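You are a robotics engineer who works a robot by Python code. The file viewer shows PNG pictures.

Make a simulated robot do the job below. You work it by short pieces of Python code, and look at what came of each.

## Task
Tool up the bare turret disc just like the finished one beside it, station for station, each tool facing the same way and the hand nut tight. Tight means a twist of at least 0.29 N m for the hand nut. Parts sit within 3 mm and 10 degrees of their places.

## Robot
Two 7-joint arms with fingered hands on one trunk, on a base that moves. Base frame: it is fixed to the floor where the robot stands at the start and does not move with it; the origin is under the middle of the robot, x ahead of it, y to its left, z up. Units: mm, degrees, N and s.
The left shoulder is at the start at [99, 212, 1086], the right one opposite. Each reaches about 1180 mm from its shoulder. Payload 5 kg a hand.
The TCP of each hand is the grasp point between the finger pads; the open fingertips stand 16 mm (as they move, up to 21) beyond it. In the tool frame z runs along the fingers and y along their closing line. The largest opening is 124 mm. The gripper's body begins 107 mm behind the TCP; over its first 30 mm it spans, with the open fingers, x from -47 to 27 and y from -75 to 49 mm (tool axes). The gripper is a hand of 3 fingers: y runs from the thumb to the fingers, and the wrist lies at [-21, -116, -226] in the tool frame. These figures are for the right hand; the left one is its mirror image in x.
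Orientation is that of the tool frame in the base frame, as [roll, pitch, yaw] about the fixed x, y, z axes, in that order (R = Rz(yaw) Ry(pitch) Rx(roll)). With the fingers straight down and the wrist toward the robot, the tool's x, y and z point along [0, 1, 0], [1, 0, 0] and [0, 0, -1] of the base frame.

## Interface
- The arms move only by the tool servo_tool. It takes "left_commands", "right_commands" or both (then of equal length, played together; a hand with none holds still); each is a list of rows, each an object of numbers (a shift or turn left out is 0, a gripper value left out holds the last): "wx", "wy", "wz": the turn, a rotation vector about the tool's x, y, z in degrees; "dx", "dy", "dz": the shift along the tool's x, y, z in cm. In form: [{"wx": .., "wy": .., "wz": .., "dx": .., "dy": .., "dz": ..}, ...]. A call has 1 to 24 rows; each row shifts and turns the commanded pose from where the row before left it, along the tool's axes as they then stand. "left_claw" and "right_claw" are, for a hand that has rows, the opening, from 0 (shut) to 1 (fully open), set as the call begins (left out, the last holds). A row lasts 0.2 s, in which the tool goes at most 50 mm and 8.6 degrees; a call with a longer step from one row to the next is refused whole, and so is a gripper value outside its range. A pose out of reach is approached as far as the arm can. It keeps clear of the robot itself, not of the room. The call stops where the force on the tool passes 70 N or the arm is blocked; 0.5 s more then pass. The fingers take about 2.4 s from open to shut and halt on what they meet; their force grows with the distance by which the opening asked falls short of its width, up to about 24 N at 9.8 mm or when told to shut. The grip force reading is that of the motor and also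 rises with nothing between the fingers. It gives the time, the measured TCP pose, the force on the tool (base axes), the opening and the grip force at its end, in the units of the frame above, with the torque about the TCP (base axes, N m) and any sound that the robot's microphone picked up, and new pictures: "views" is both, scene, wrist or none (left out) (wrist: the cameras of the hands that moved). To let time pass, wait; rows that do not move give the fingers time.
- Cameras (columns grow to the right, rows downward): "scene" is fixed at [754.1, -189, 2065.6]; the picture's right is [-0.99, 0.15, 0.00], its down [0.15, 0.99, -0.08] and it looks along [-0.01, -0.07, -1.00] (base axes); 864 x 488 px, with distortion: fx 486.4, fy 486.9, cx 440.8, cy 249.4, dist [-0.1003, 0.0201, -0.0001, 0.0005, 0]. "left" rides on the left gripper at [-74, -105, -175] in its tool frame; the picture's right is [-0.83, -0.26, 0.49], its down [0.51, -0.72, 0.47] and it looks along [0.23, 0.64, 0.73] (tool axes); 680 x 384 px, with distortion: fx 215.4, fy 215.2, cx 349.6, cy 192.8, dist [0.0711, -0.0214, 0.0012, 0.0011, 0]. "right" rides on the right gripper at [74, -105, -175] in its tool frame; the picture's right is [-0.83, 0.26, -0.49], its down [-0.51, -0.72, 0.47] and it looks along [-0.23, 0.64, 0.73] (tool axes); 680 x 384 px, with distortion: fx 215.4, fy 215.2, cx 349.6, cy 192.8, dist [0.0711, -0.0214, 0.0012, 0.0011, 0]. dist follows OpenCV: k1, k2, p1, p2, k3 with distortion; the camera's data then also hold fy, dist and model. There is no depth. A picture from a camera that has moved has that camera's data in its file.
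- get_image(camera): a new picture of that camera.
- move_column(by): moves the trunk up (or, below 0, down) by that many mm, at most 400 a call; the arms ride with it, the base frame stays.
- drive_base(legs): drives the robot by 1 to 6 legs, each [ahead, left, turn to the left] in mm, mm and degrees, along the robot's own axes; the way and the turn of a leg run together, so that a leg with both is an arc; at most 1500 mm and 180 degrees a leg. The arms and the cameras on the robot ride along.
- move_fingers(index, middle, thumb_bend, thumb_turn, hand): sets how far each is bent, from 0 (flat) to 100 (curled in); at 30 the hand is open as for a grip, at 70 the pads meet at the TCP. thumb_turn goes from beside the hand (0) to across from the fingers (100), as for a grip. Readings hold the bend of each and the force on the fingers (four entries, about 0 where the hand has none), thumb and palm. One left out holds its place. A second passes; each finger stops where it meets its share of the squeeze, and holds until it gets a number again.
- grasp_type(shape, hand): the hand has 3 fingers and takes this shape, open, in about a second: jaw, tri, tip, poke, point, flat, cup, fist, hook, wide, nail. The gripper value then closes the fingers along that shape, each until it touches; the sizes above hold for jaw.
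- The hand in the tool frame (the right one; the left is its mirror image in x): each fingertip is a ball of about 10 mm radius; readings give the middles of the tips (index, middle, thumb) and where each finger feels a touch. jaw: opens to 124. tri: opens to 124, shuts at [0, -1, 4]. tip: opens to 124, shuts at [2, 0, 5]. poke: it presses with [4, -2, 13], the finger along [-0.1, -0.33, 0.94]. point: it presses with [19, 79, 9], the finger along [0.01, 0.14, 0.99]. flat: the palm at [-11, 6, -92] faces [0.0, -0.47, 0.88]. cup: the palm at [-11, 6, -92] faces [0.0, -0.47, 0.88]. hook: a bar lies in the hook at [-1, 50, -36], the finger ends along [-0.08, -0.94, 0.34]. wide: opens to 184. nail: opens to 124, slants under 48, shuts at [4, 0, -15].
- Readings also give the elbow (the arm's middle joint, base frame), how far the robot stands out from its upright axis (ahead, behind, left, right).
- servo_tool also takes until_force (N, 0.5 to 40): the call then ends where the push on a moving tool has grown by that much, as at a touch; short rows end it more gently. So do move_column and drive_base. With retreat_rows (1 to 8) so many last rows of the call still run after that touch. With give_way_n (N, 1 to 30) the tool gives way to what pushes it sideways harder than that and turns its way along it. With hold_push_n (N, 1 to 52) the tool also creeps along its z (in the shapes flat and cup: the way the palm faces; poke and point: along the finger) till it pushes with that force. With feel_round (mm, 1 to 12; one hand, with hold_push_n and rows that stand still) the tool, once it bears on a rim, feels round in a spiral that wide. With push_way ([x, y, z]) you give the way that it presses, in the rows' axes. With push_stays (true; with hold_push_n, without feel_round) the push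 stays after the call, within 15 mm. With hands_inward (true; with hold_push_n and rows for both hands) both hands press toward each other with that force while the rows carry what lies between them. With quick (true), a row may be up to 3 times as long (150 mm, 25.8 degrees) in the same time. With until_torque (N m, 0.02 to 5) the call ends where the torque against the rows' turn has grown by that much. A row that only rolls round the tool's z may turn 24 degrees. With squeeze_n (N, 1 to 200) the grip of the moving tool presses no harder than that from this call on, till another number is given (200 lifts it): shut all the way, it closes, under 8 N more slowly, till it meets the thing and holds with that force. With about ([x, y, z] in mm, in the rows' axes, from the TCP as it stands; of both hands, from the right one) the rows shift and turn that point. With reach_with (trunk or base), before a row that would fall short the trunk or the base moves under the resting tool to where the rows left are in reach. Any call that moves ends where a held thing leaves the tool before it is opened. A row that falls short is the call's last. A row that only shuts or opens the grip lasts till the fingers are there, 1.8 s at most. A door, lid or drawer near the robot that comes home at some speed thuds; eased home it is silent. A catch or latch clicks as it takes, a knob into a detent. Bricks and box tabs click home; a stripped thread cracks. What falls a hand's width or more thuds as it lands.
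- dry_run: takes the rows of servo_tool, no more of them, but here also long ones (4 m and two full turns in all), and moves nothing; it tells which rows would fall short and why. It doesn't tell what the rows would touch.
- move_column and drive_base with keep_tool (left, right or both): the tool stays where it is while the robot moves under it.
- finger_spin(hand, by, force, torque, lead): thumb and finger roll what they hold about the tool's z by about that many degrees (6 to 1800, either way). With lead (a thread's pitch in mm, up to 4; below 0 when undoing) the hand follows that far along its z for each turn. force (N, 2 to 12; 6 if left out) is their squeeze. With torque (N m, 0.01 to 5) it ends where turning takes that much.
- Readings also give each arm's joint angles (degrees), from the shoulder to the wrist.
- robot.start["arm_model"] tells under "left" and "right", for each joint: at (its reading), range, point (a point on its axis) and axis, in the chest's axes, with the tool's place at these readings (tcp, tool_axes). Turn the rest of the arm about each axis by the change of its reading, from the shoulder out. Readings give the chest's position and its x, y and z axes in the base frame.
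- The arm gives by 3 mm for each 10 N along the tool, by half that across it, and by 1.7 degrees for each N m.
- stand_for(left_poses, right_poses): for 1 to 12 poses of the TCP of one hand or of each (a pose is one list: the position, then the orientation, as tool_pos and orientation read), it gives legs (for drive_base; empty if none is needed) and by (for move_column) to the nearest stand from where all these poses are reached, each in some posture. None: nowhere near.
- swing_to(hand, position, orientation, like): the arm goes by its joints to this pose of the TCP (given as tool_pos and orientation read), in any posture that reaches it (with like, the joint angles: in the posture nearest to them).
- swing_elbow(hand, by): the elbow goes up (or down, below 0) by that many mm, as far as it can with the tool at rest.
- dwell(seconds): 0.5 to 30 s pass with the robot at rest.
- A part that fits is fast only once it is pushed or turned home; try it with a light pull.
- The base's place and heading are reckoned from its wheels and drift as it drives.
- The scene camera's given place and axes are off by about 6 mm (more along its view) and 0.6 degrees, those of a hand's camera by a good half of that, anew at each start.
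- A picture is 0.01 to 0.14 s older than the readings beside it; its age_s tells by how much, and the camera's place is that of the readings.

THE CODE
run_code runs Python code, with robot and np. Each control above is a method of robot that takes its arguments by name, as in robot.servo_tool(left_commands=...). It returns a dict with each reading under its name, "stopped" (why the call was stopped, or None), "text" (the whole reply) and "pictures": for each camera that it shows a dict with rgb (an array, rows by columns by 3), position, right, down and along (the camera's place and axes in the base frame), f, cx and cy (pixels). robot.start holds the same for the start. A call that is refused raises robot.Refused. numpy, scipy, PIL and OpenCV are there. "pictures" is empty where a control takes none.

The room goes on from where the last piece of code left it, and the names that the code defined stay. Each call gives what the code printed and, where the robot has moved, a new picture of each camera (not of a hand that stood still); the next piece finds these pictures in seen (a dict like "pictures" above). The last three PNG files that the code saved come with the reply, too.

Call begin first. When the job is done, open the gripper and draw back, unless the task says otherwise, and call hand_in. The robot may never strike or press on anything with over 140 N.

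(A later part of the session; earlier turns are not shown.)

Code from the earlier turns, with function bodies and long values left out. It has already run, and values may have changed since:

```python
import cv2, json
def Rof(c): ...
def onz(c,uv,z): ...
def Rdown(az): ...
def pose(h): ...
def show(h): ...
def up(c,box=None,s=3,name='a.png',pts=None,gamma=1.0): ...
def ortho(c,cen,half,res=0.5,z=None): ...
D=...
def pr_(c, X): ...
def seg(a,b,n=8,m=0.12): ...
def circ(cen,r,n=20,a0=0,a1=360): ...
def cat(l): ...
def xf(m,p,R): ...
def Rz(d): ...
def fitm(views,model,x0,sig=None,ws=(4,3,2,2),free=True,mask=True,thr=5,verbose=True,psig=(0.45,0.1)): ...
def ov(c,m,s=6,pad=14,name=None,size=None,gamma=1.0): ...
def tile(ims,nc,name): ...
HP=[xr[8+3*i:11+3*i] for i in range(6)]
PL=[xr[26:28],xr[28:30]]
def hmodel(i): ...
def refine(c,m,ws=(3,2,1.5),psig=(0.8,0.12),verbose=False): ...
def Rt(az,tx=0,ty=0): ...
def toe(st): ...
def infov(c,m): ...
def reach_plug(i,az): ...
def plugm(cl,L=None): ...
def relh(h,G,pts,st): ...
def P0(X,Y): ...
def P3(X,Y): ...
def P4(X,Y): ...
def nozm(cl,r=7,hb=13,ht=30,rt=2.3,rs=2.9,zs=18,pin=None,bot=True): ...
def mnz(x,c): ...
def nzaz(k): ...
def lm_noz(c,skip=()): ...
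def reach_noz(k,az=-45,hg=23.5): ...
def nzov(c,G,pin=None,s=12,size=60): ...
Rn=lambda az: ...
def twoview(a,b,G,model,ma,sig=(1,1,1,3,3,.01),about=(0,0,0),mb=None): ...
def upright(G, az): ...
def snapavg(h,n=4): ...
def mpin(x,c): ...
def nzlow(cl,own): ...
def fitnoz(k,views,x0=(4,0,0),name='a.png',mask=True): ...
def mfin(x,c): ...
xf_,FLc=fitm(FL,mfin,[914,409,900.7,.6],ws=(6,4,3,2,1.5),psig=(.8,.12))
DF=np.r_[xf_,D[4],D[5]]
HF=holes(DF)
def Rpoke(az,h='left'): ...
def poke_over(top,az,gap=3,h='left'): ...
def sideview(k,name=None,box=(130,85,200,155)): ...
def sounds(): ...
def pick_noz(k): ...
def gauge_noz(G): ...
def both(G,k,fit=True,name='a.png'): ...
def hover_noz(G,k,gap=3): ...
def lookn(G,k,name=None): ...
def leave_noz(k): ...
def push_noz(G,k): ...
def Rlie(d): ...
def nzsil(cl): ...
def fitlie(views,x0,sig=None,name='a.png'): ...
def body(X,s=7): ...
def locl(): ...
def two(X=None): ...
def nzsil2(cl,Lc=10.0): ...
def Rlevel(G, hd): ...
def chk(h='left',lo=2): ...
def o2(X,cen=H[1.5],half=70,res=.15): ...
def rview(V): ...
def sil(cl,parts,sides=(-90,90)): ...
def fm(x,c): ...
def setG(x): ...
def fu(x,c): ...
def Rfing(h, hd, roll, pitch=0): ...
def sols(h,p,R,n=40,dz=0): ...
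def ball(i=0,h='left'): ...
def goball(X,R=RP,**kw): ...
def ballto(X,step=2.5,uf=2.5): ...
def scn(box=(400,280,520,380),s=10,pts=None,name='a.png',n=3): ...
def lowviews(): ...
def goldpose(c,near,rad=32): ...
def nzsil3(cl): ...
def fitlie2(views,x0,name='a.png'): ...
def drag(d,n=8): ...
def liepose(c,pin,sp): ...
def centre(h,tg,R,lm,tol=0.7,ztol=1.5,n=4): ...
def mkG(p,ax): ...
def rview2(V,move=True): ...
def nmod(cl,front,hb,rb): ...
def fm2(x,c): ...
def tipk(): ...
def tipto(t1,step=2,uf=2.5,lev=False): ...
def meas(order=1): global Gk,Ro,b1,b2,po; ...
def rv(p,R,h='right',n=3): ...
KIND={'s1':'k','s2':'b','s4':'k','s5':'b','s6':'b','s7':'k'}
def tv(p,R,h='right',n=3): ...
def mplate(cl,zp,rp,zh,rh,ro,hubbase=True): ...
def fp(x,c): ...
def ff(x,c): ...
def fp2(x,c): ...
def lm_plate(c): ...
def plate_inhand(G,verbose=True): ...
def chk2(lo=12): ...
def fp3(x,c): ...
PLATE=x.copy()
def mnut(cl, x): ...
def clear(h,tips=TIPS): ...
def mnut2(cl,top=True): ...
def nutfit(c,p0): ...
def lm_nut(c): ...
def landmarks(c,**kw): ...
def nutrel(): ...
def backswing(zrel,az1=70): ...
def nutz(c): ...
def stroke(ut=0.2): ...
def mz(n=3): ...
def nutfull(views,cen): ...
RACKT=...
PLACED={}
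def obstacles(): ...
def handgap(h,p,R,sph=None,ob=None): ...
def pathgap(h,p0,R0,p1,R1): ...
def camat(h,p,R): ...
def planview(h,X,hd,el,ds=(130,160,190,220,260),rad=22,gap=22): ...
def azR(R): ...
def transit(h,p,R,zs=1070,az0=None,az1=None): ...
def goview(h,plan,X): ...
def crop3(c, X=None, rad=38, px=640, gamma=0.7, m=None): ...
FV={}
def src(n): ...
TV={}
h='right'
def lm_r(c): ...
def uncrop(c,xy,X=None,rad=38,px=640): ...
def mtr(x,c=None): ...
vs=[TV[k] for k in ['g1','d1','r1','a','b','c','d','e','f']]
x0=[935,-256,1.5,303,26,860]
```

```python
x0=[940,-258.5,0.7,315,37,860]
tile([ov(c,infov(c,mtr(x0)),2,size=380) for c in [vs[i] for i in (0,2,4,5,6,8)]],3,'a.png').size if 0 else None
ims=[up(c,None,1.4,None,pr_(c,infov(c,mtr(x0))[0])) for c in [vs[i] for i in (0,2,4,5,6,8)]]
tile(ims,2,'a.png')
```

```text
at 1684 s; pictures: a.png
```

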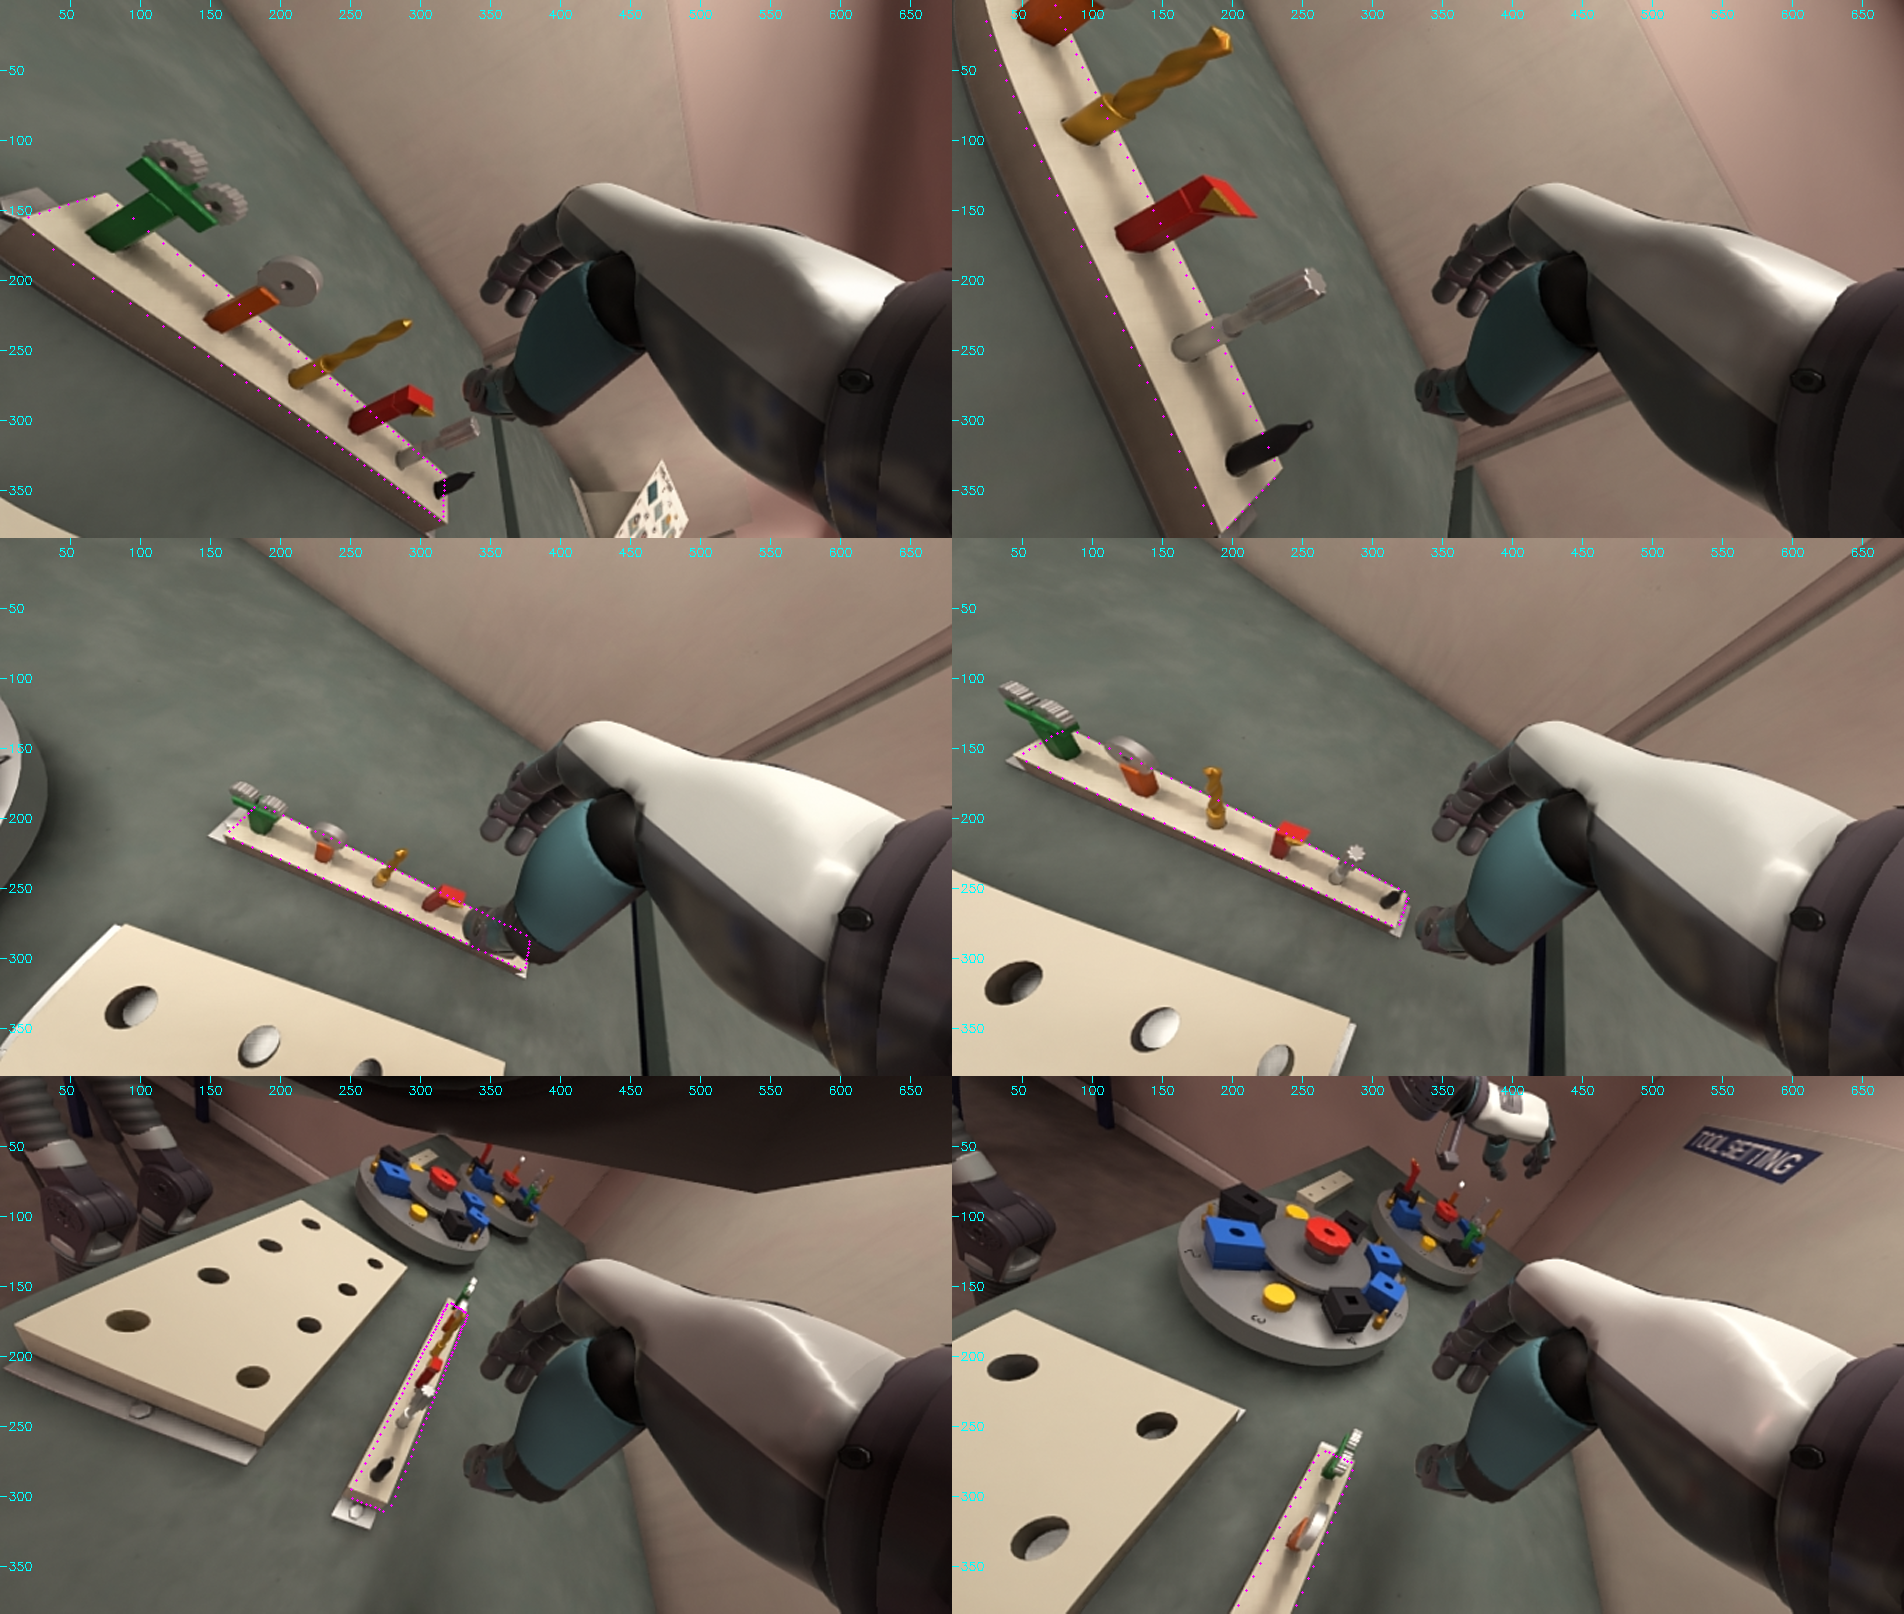

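```python
def sel(c,m):
    Y=(m[0]-c['position'])@Rof(c).T
    return (Y[:,2]>30)&(np.abs(Y[:,0])<1.5*Y[:,2])&(np.abs(Y[:,1])<.87*Y[:,2])
x0=np.array([935.5,-258,0.7,312,36,864.])
for it in range(2):
    K={c['id']:sel(c,mtr(x0)) for c in vs}
    def mm(x,c):
        m=mtr(x);k=K[c['id']];return cat([(m[0][k],m[1][k]),lm_r(TVid[c['id']])])
    TVid={c['id']:c for c in vs}
    x0,cs=fitm(vs,mm,x0,ws=(4,3,2,1.5),psig=(.8,.15))
TR=x0
ims=[up(c,None,1.4,None,pr_(c,mm(x0,c)[0])) for c in [cs[i] for i in (0,2,4,5,6,8)]]
tile(ims,2,'a.png')
for c,v in zip(cs,vs):print((c['position']-v['position']).round(2))
```

```text
fit [ 936.82 -257.26    0.62  311.94   36.3   865.5 ] sd [0.16 0.2  0.05 0.37 0.1  0.41] n 850 med|r| 0.08
fit [ 936.78 -257.36    0.62  311.82   36.27  865.85] sd [0.16 0.2  0.05 0.37 0.09 0.4 ] n 877 med|r| 0.08
[0.04 0.21 0.3 ]
[-0.72 -0.18 -0.37]
[ 0.02  0.31 -0.05]
[ 0.23  0.59 -0.16]
[-0.45  0.12 -0.33]
[-0.63 -0.64  1.57]
[ 1.53 -1.43  0.16]
[0.66 0.28 0.67]
[ 0.1   0.01 -0.  ]
at 1684 s; pictures: a.png
```

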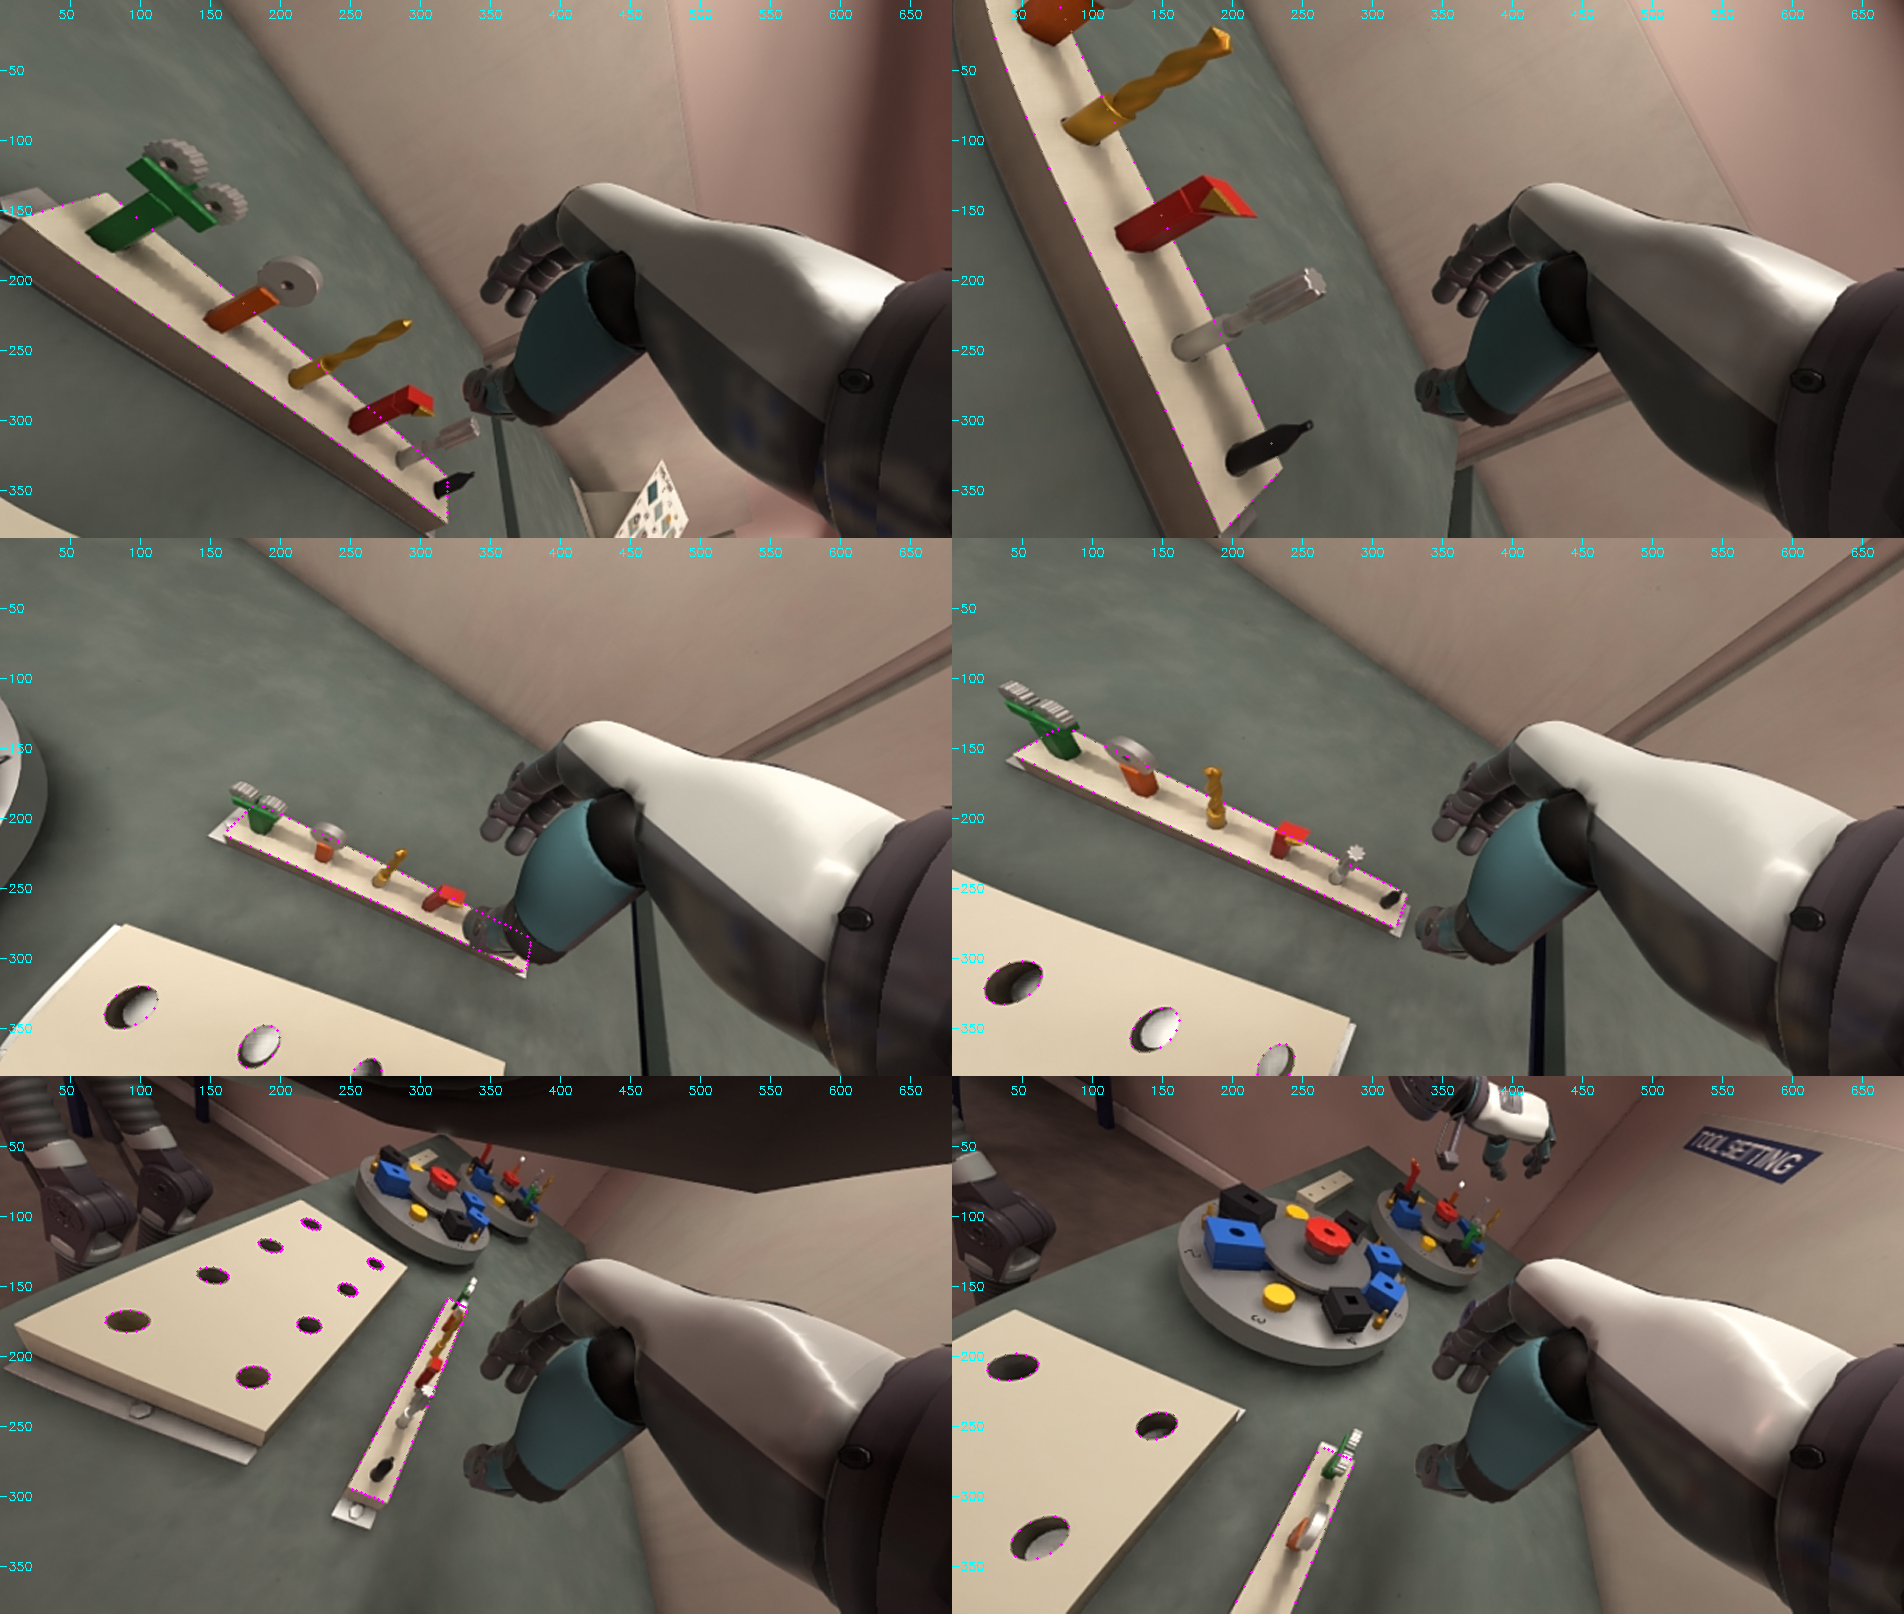

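```python
TC=dict(zip(['g1','d1','r1','a','b','c','d','e','f'],cs))
ZTR=TR[5]
RH={n:np.r_[TR[:2],ZTR]+Rz(TR[2])@[0,(2.5-i)*55.15,0] for i,n in enumerate(['green','orange','gold','red','ream','cd'])}
def plane(c,O,ex,xr=(-30,30),zr=(-10,90),res=0.125,gamma=.75,m=None):
    # picture rectified onto the upright plane through O along ex; grid in mm
    ex=np.array(ex,float);xs=np.arange(xr[0],xr[1],res);zs=np.arange(zr[1],zr[0],-res)
    P_=np.array(O)+xs[None,:,None]*ex+zs[:,None,None]*np.array([0,0,1.])
    uv=pr_(c,P_.reshape(-1,3)).reshape(len(zs),len(xs),2).astype(np.float32);im=cv2.remap(c['rgb'],uv[...,0],uv[...,1],cv2.INTER_CUBIC)
    im=np.ascontiguousarray((255*(im/255.)**gamma).astype(np.uint8));o=im.copy()
    for x in range(int(np.ceil(xr[0]/5))*5,int(xr[1]),5):
        i=int(round((x-xr[0])/res));cv2.line(o,(i,0),(i,len(zs)),(0,255,255) if x%10==0 else (0,120,255),1)
        if x%10==0:cv2.putText(im,str(x),(i+2,12),0,.45,(0,255,255),1);cv2.putText(o,str(x),(i+2,12),0,.45,(0,255,255),1)
    for z in range(int(np.ceil(zr[0]/5))*5,int(zr[1]),5):
        j=int(round((zr[1]-z)/res));cv2.line(o,(0,j),(len(xs),j),(0,255,255) if z%10==0 else (0,120,255),1)
        if z%10==0:cv2.putText(im,str(z),(2,j-2),0,.45,(0,255,255),1);cv2.putText(o,str(z),(2,j-2),0,.45,(0,255,255),1)
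    return cv2.addWeighted(im,.72,o,.28,0)
ex=Rz(TR[2])@[0,-1,0];eu=Rz(TR[2])@[1,0,0]
ims=[plane(TC[k],RH[n]+eu*o,ex,res=.1,zr=(-10,85)) for n,k,o in [('green','g1',-6),('orange','g1',-5),('red','d1',-6),('gold','d1',0),('ream','r1',0),('cd','r1',0)]]
tile(ims,3,'a.png')
```

```text
at 1684 s; pictures: a.png
```

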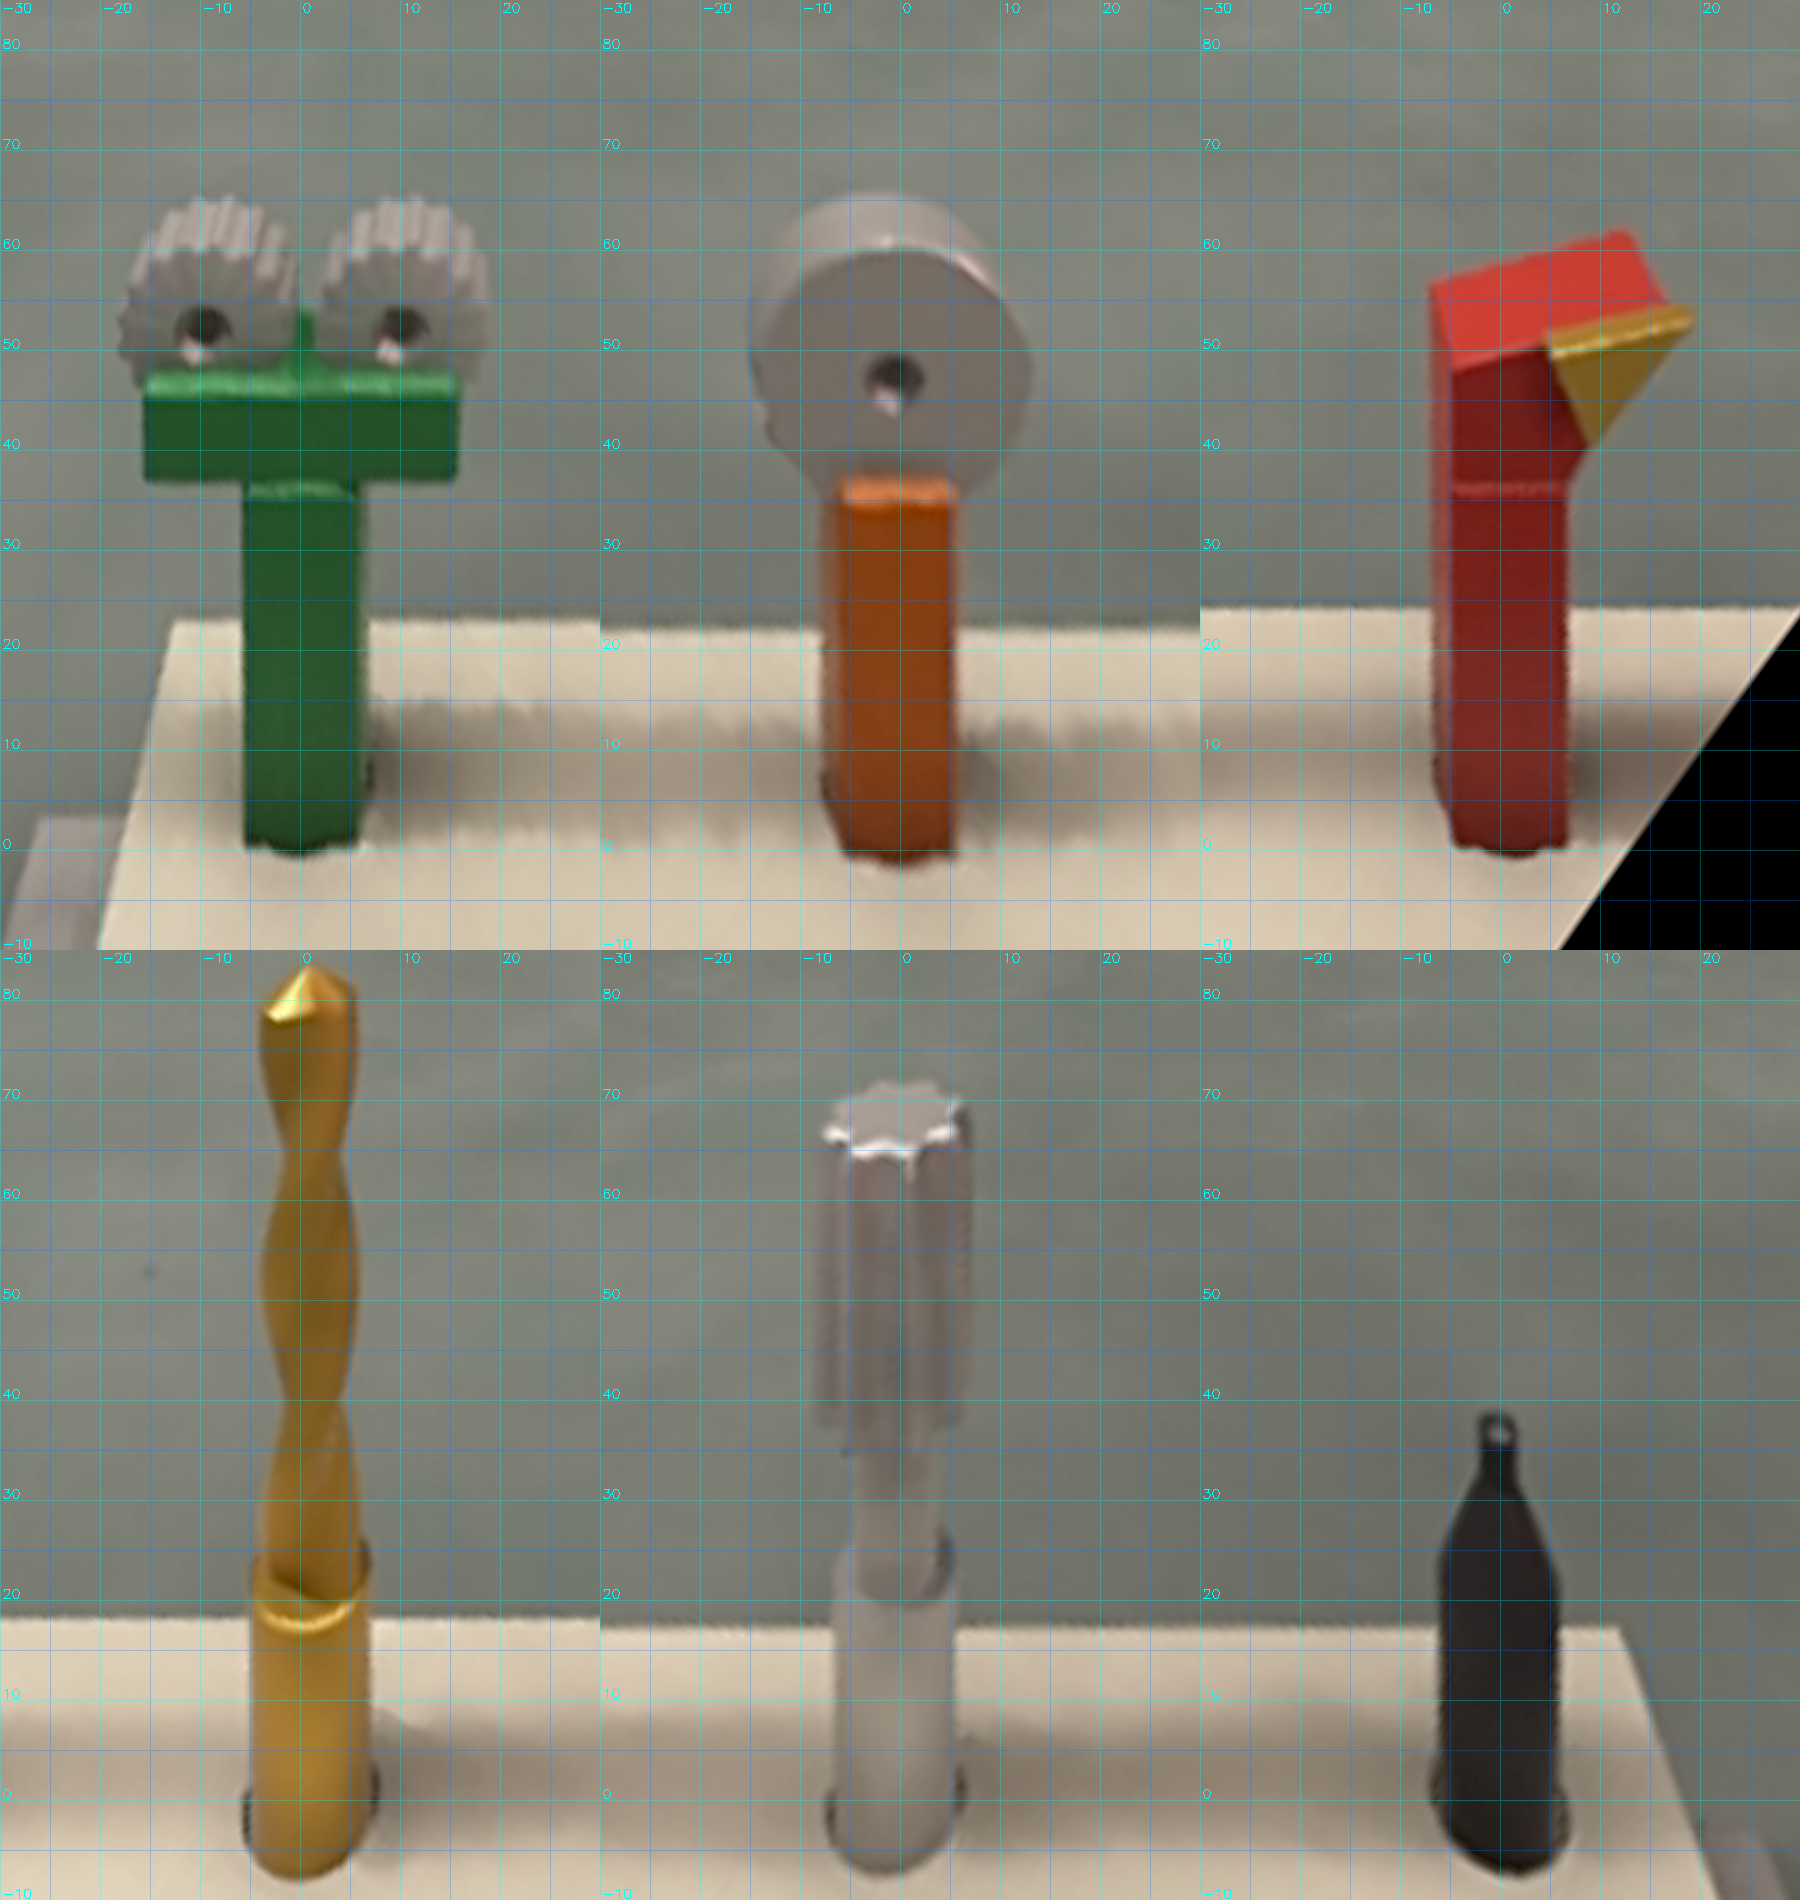

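```python
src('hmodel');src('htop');print(KIND,DF,PLATE)
def lm_f(c):
    l=[xf(hmodel('s%d'%k),np.r_[HF[k][:2],934.48],Rz(toe(k)-D[3]+DF[3])) for k in (1,2,4,5,6,7)]
    l+=[circ(DF[:3],129.65,60),circ((DF[0],DF[1],921.8),63.8,48)]
    return infov(c,cat(l))
FR={}
for k in FV:
    FR[k]=refine(FV[k],lm_f(FV[k]),verbose=True);FR[k]['X']=FV[k]['X']
def rad_(k):return Rz(toe(k))@[1.,0,0]
def tan_(k):return Rz(toe(k))@[0,1.,0]
def facing(c,O):
    d=O-c['position'];e=np.cross(d,[0,0,1.]);return e/np.linalg.norm(e)
OF={k:np.r_[HF[k][:2],934.48] for k in (1,2,4,5,6,7)}
ims=[plane(FR[10],OF[4]+tan_(4)*6,-rad_(4),res=.1,zr=(-10,85)),plane(FR[3],OF[7]-tan_(7)*5,rad_(7),res=.1,zr=(-10,85)),plane(FR[6],OF[1]+[0,6,0],-rad_(1),res=.1,zr=(-10,85))]
ims+=[plane(FR[k],OF[s],facing(FR[k],OF[s]),res=.1,zr=(-10,85)) for k,s in((10,5),(3,6),(6,2))]
tile(ims,3,'a.png')
```

```text
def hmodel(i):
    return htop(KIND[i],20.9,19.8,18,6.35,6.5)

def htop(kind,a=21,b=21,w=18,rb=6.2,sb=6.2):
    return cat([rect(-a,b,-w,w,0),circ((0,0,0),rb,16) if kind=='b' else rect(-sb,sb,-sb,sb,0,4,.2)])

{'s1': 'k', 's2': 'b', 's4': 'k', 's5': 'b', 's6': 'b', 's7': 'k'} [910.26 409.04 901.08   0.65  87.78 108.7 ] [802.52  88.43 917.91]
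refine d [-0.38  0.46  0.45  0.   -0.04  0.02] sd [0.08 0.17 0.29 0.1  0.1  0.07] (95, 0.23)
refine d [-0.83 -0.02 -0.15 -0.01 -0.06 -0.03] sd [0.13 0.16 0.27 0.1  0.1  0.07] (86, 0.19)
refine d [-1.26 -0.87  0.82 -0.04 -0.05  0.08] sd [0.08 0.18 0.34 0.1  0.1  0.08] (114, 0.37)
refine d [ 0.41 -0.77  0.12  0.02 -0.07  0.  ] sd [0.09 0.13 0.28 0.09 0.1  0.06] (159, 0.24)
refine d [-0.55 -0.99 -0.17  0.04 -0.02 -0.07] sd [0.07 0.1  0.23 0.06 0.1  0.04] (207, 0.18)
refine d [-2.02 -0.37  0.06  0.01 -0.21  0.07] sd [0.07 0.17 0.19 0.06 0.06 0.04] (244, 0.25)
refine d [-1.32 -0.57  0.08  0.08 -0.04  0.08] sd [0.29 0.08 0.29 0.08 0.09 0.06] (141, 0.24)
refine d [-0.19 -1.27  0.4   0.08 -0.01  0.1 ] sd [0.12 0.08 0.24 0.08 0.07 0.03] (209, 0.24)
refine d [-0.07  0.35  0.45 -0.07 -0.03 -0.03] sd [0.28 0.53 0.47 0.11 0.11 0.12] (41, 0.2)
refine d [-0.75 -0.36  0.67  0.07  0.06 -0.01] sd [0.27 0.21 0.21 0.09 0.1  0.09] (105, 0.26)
at 1684 s; pictures: a.png
```

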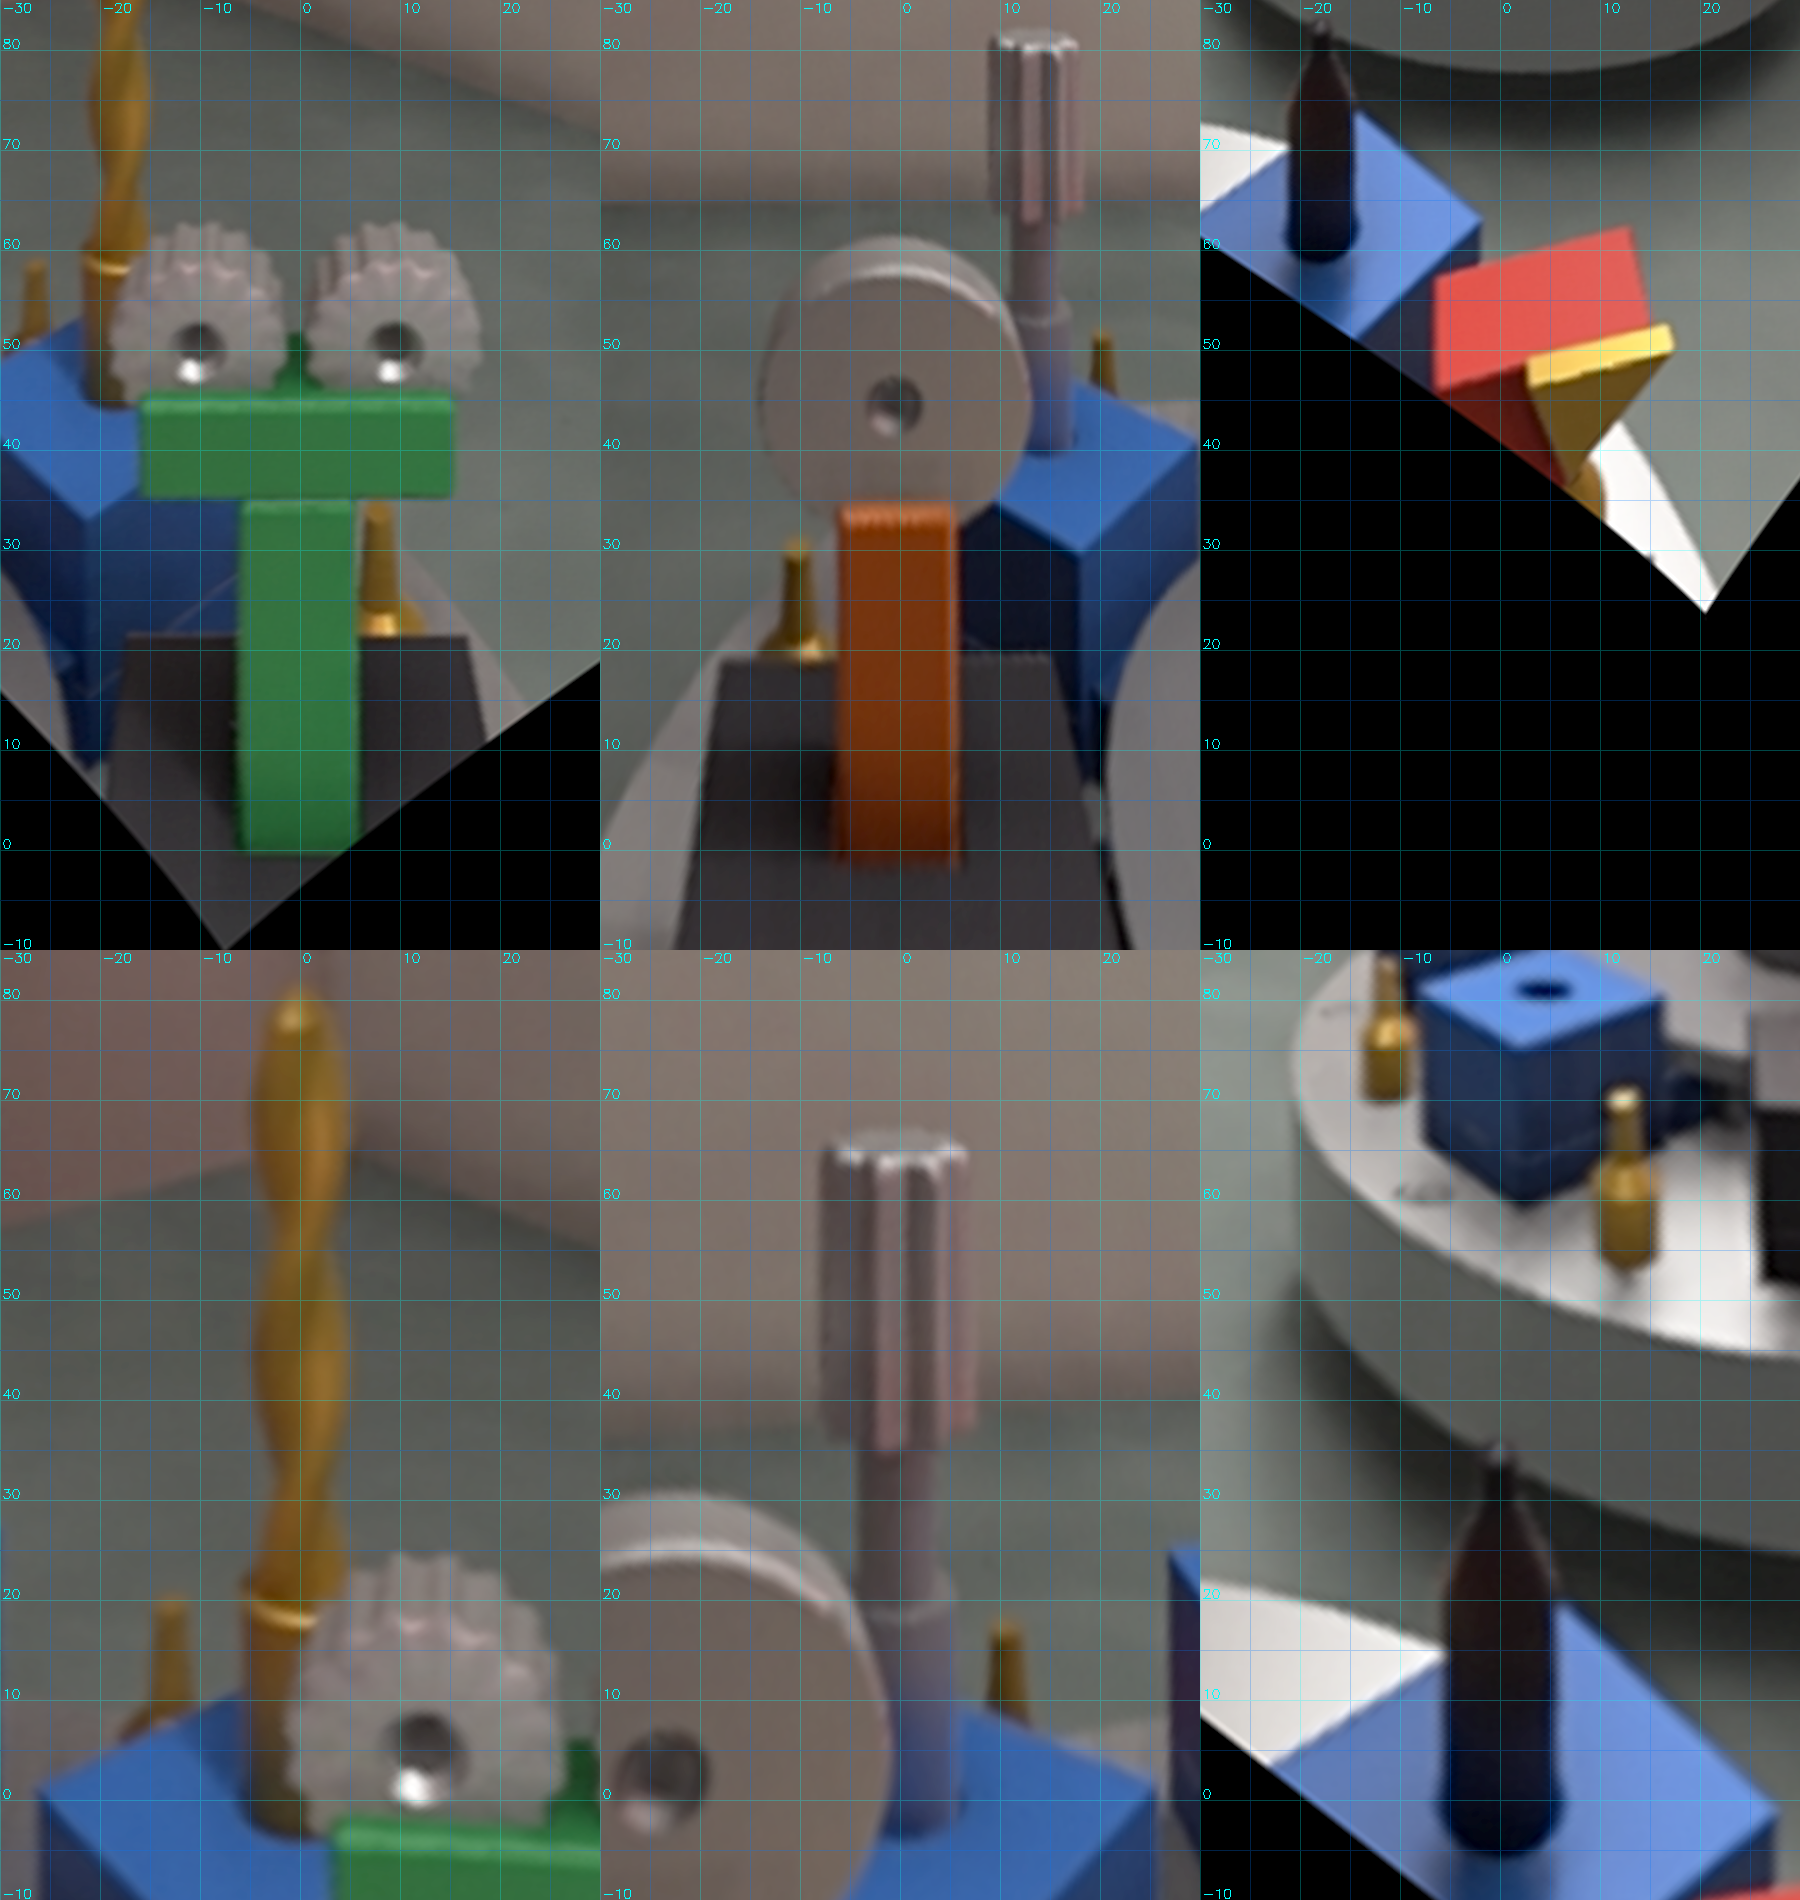

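```python
TOP=dict(green=61,orange=60.5,gold=84,red=54,ream=68.5,cd=38.5)
for n in RACKT:RACKT[n]=(RH[n][0],RH[n][1],ZTR+TOP[n])
def obstacles():
    o=[(D[0],D[1],130,901),(D[0],D[1],112,935),(D[0],D[1],26,955),(DF[0],DF[1],130,901),(DF[0],DF[1],112,935),(DF[0],DF[1],26,955)]
    o+=[(HF[k][0],HF[k][1],r,z) for k,r,z in((1,21,988),(2,7,972),(4,21,995),(5,7,1017),(6,9,1002),(7,16,994))]
    o+=[(t[0],t[1],20 if n in('green','orange','red') else 8,t[2]) for n,t in RACKT.items()]+list(PLACED.values())
    return np.array(o,float)
print('left gap',handgap('left',*pose('left')))
def hdg(c,O):d=c['position']-O;return np.degrees(np.arctan2(d[1],d[0])),np.degrees(np.arcsin(d[2]/np.linalg.norm(d))),np.linalg.norm(d)
ims=[]
for c,O in [(TC[k],RH['gold']+[0,0,2.3]) for k in('g1','d1','r1')]+[(FR[k],OF[5]) for k in FR]+[(c,OF[5]) for c in (FLc if isinstance(FLc,list) else FLc.values())]:
    X=O+np.array([[0,0,30],[0,0,80.]]);uv=pr_(c,X);Y=(X-c['position'])@Rof(c).T
    a=hdg(c,O+[0,0,55])
    if (Y[:,2]<30).any() or (uv<3).any() or (uv>[677,381]).any() or a[1]>50 or a[2]>260:continue
    im=plane(c,O,facing(c,O),xr=(-14,14),res=.125,zr=(10,88));cv2.putText(im,'%d hd%d el%d'%(c['id'],a[0]%360,a[1]),(5,35),0,.55,(255,255,255),2);ims.append(im)
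tile(ims,8,'a.png')
o1=[ortho(TC[k],RH['ream']+[0,0,68],14,.05) for k in('c','d')]+[ortho(FR[9],OF[6]+[0,0,65.7],14,.05)]
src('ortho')
```

```text
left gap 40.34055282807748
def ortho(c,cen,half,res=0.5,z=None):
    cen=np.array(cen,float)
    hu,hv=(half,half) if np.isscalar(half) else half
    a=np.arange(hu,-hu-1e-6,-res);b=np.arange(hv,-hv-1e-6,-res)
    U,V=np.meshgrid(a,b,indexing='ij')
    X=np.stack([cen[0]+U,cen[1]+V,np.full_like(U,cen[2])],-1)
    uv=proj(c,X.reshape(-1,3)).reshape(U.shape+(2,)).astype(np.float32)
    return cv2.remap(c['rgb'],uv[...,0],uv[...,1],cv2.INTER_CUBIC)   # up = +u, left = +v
at 1684 s; pictures: a.png
```

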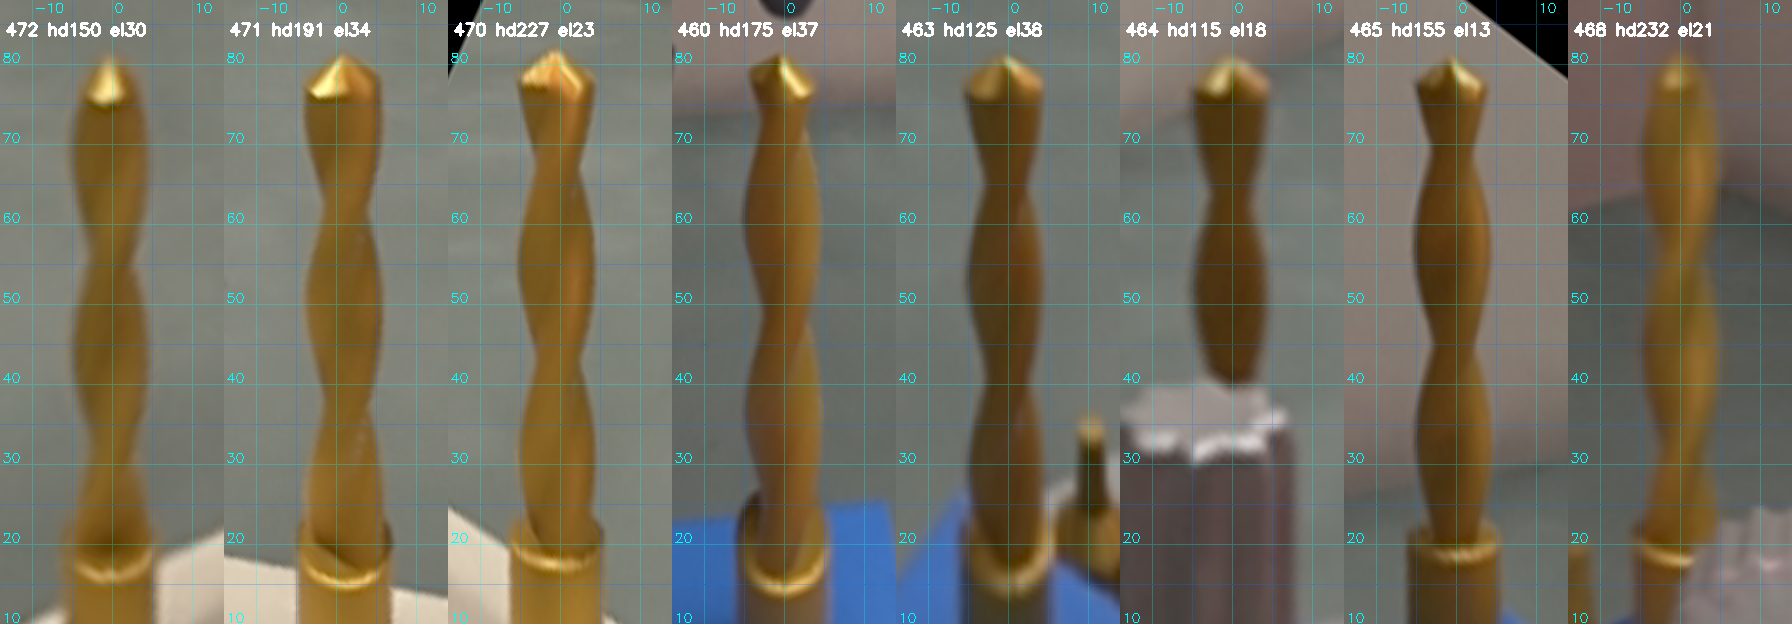

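```python
def star(c,O,name=None):
    im=np.ascontiguousarray(ortho(c,O,14,.05));n=im.shape[0]//2
    for a in range(0,180,45):
        d=np.array([-np.sin(np.radians(a+.62)),-np.cos(np.radians(a+.62))])*270
        cv2.line(im,tuple((n+d).astype(int).tolist()),tuple((n-d).astype(int).tolist()),(0,255,255),1)
    return im
tile([star(TC['c'],RH['ream']+[0,0,68]),star(TC['d'],RH['ream']+[0,0,68]),star(TC['r1'],RH['ream']+[0,0,68]),star(FR[9],OF[6]+[0,0,65.7])],2,'a.png')
```

```text
at 1684 s; pictures: a.png
```

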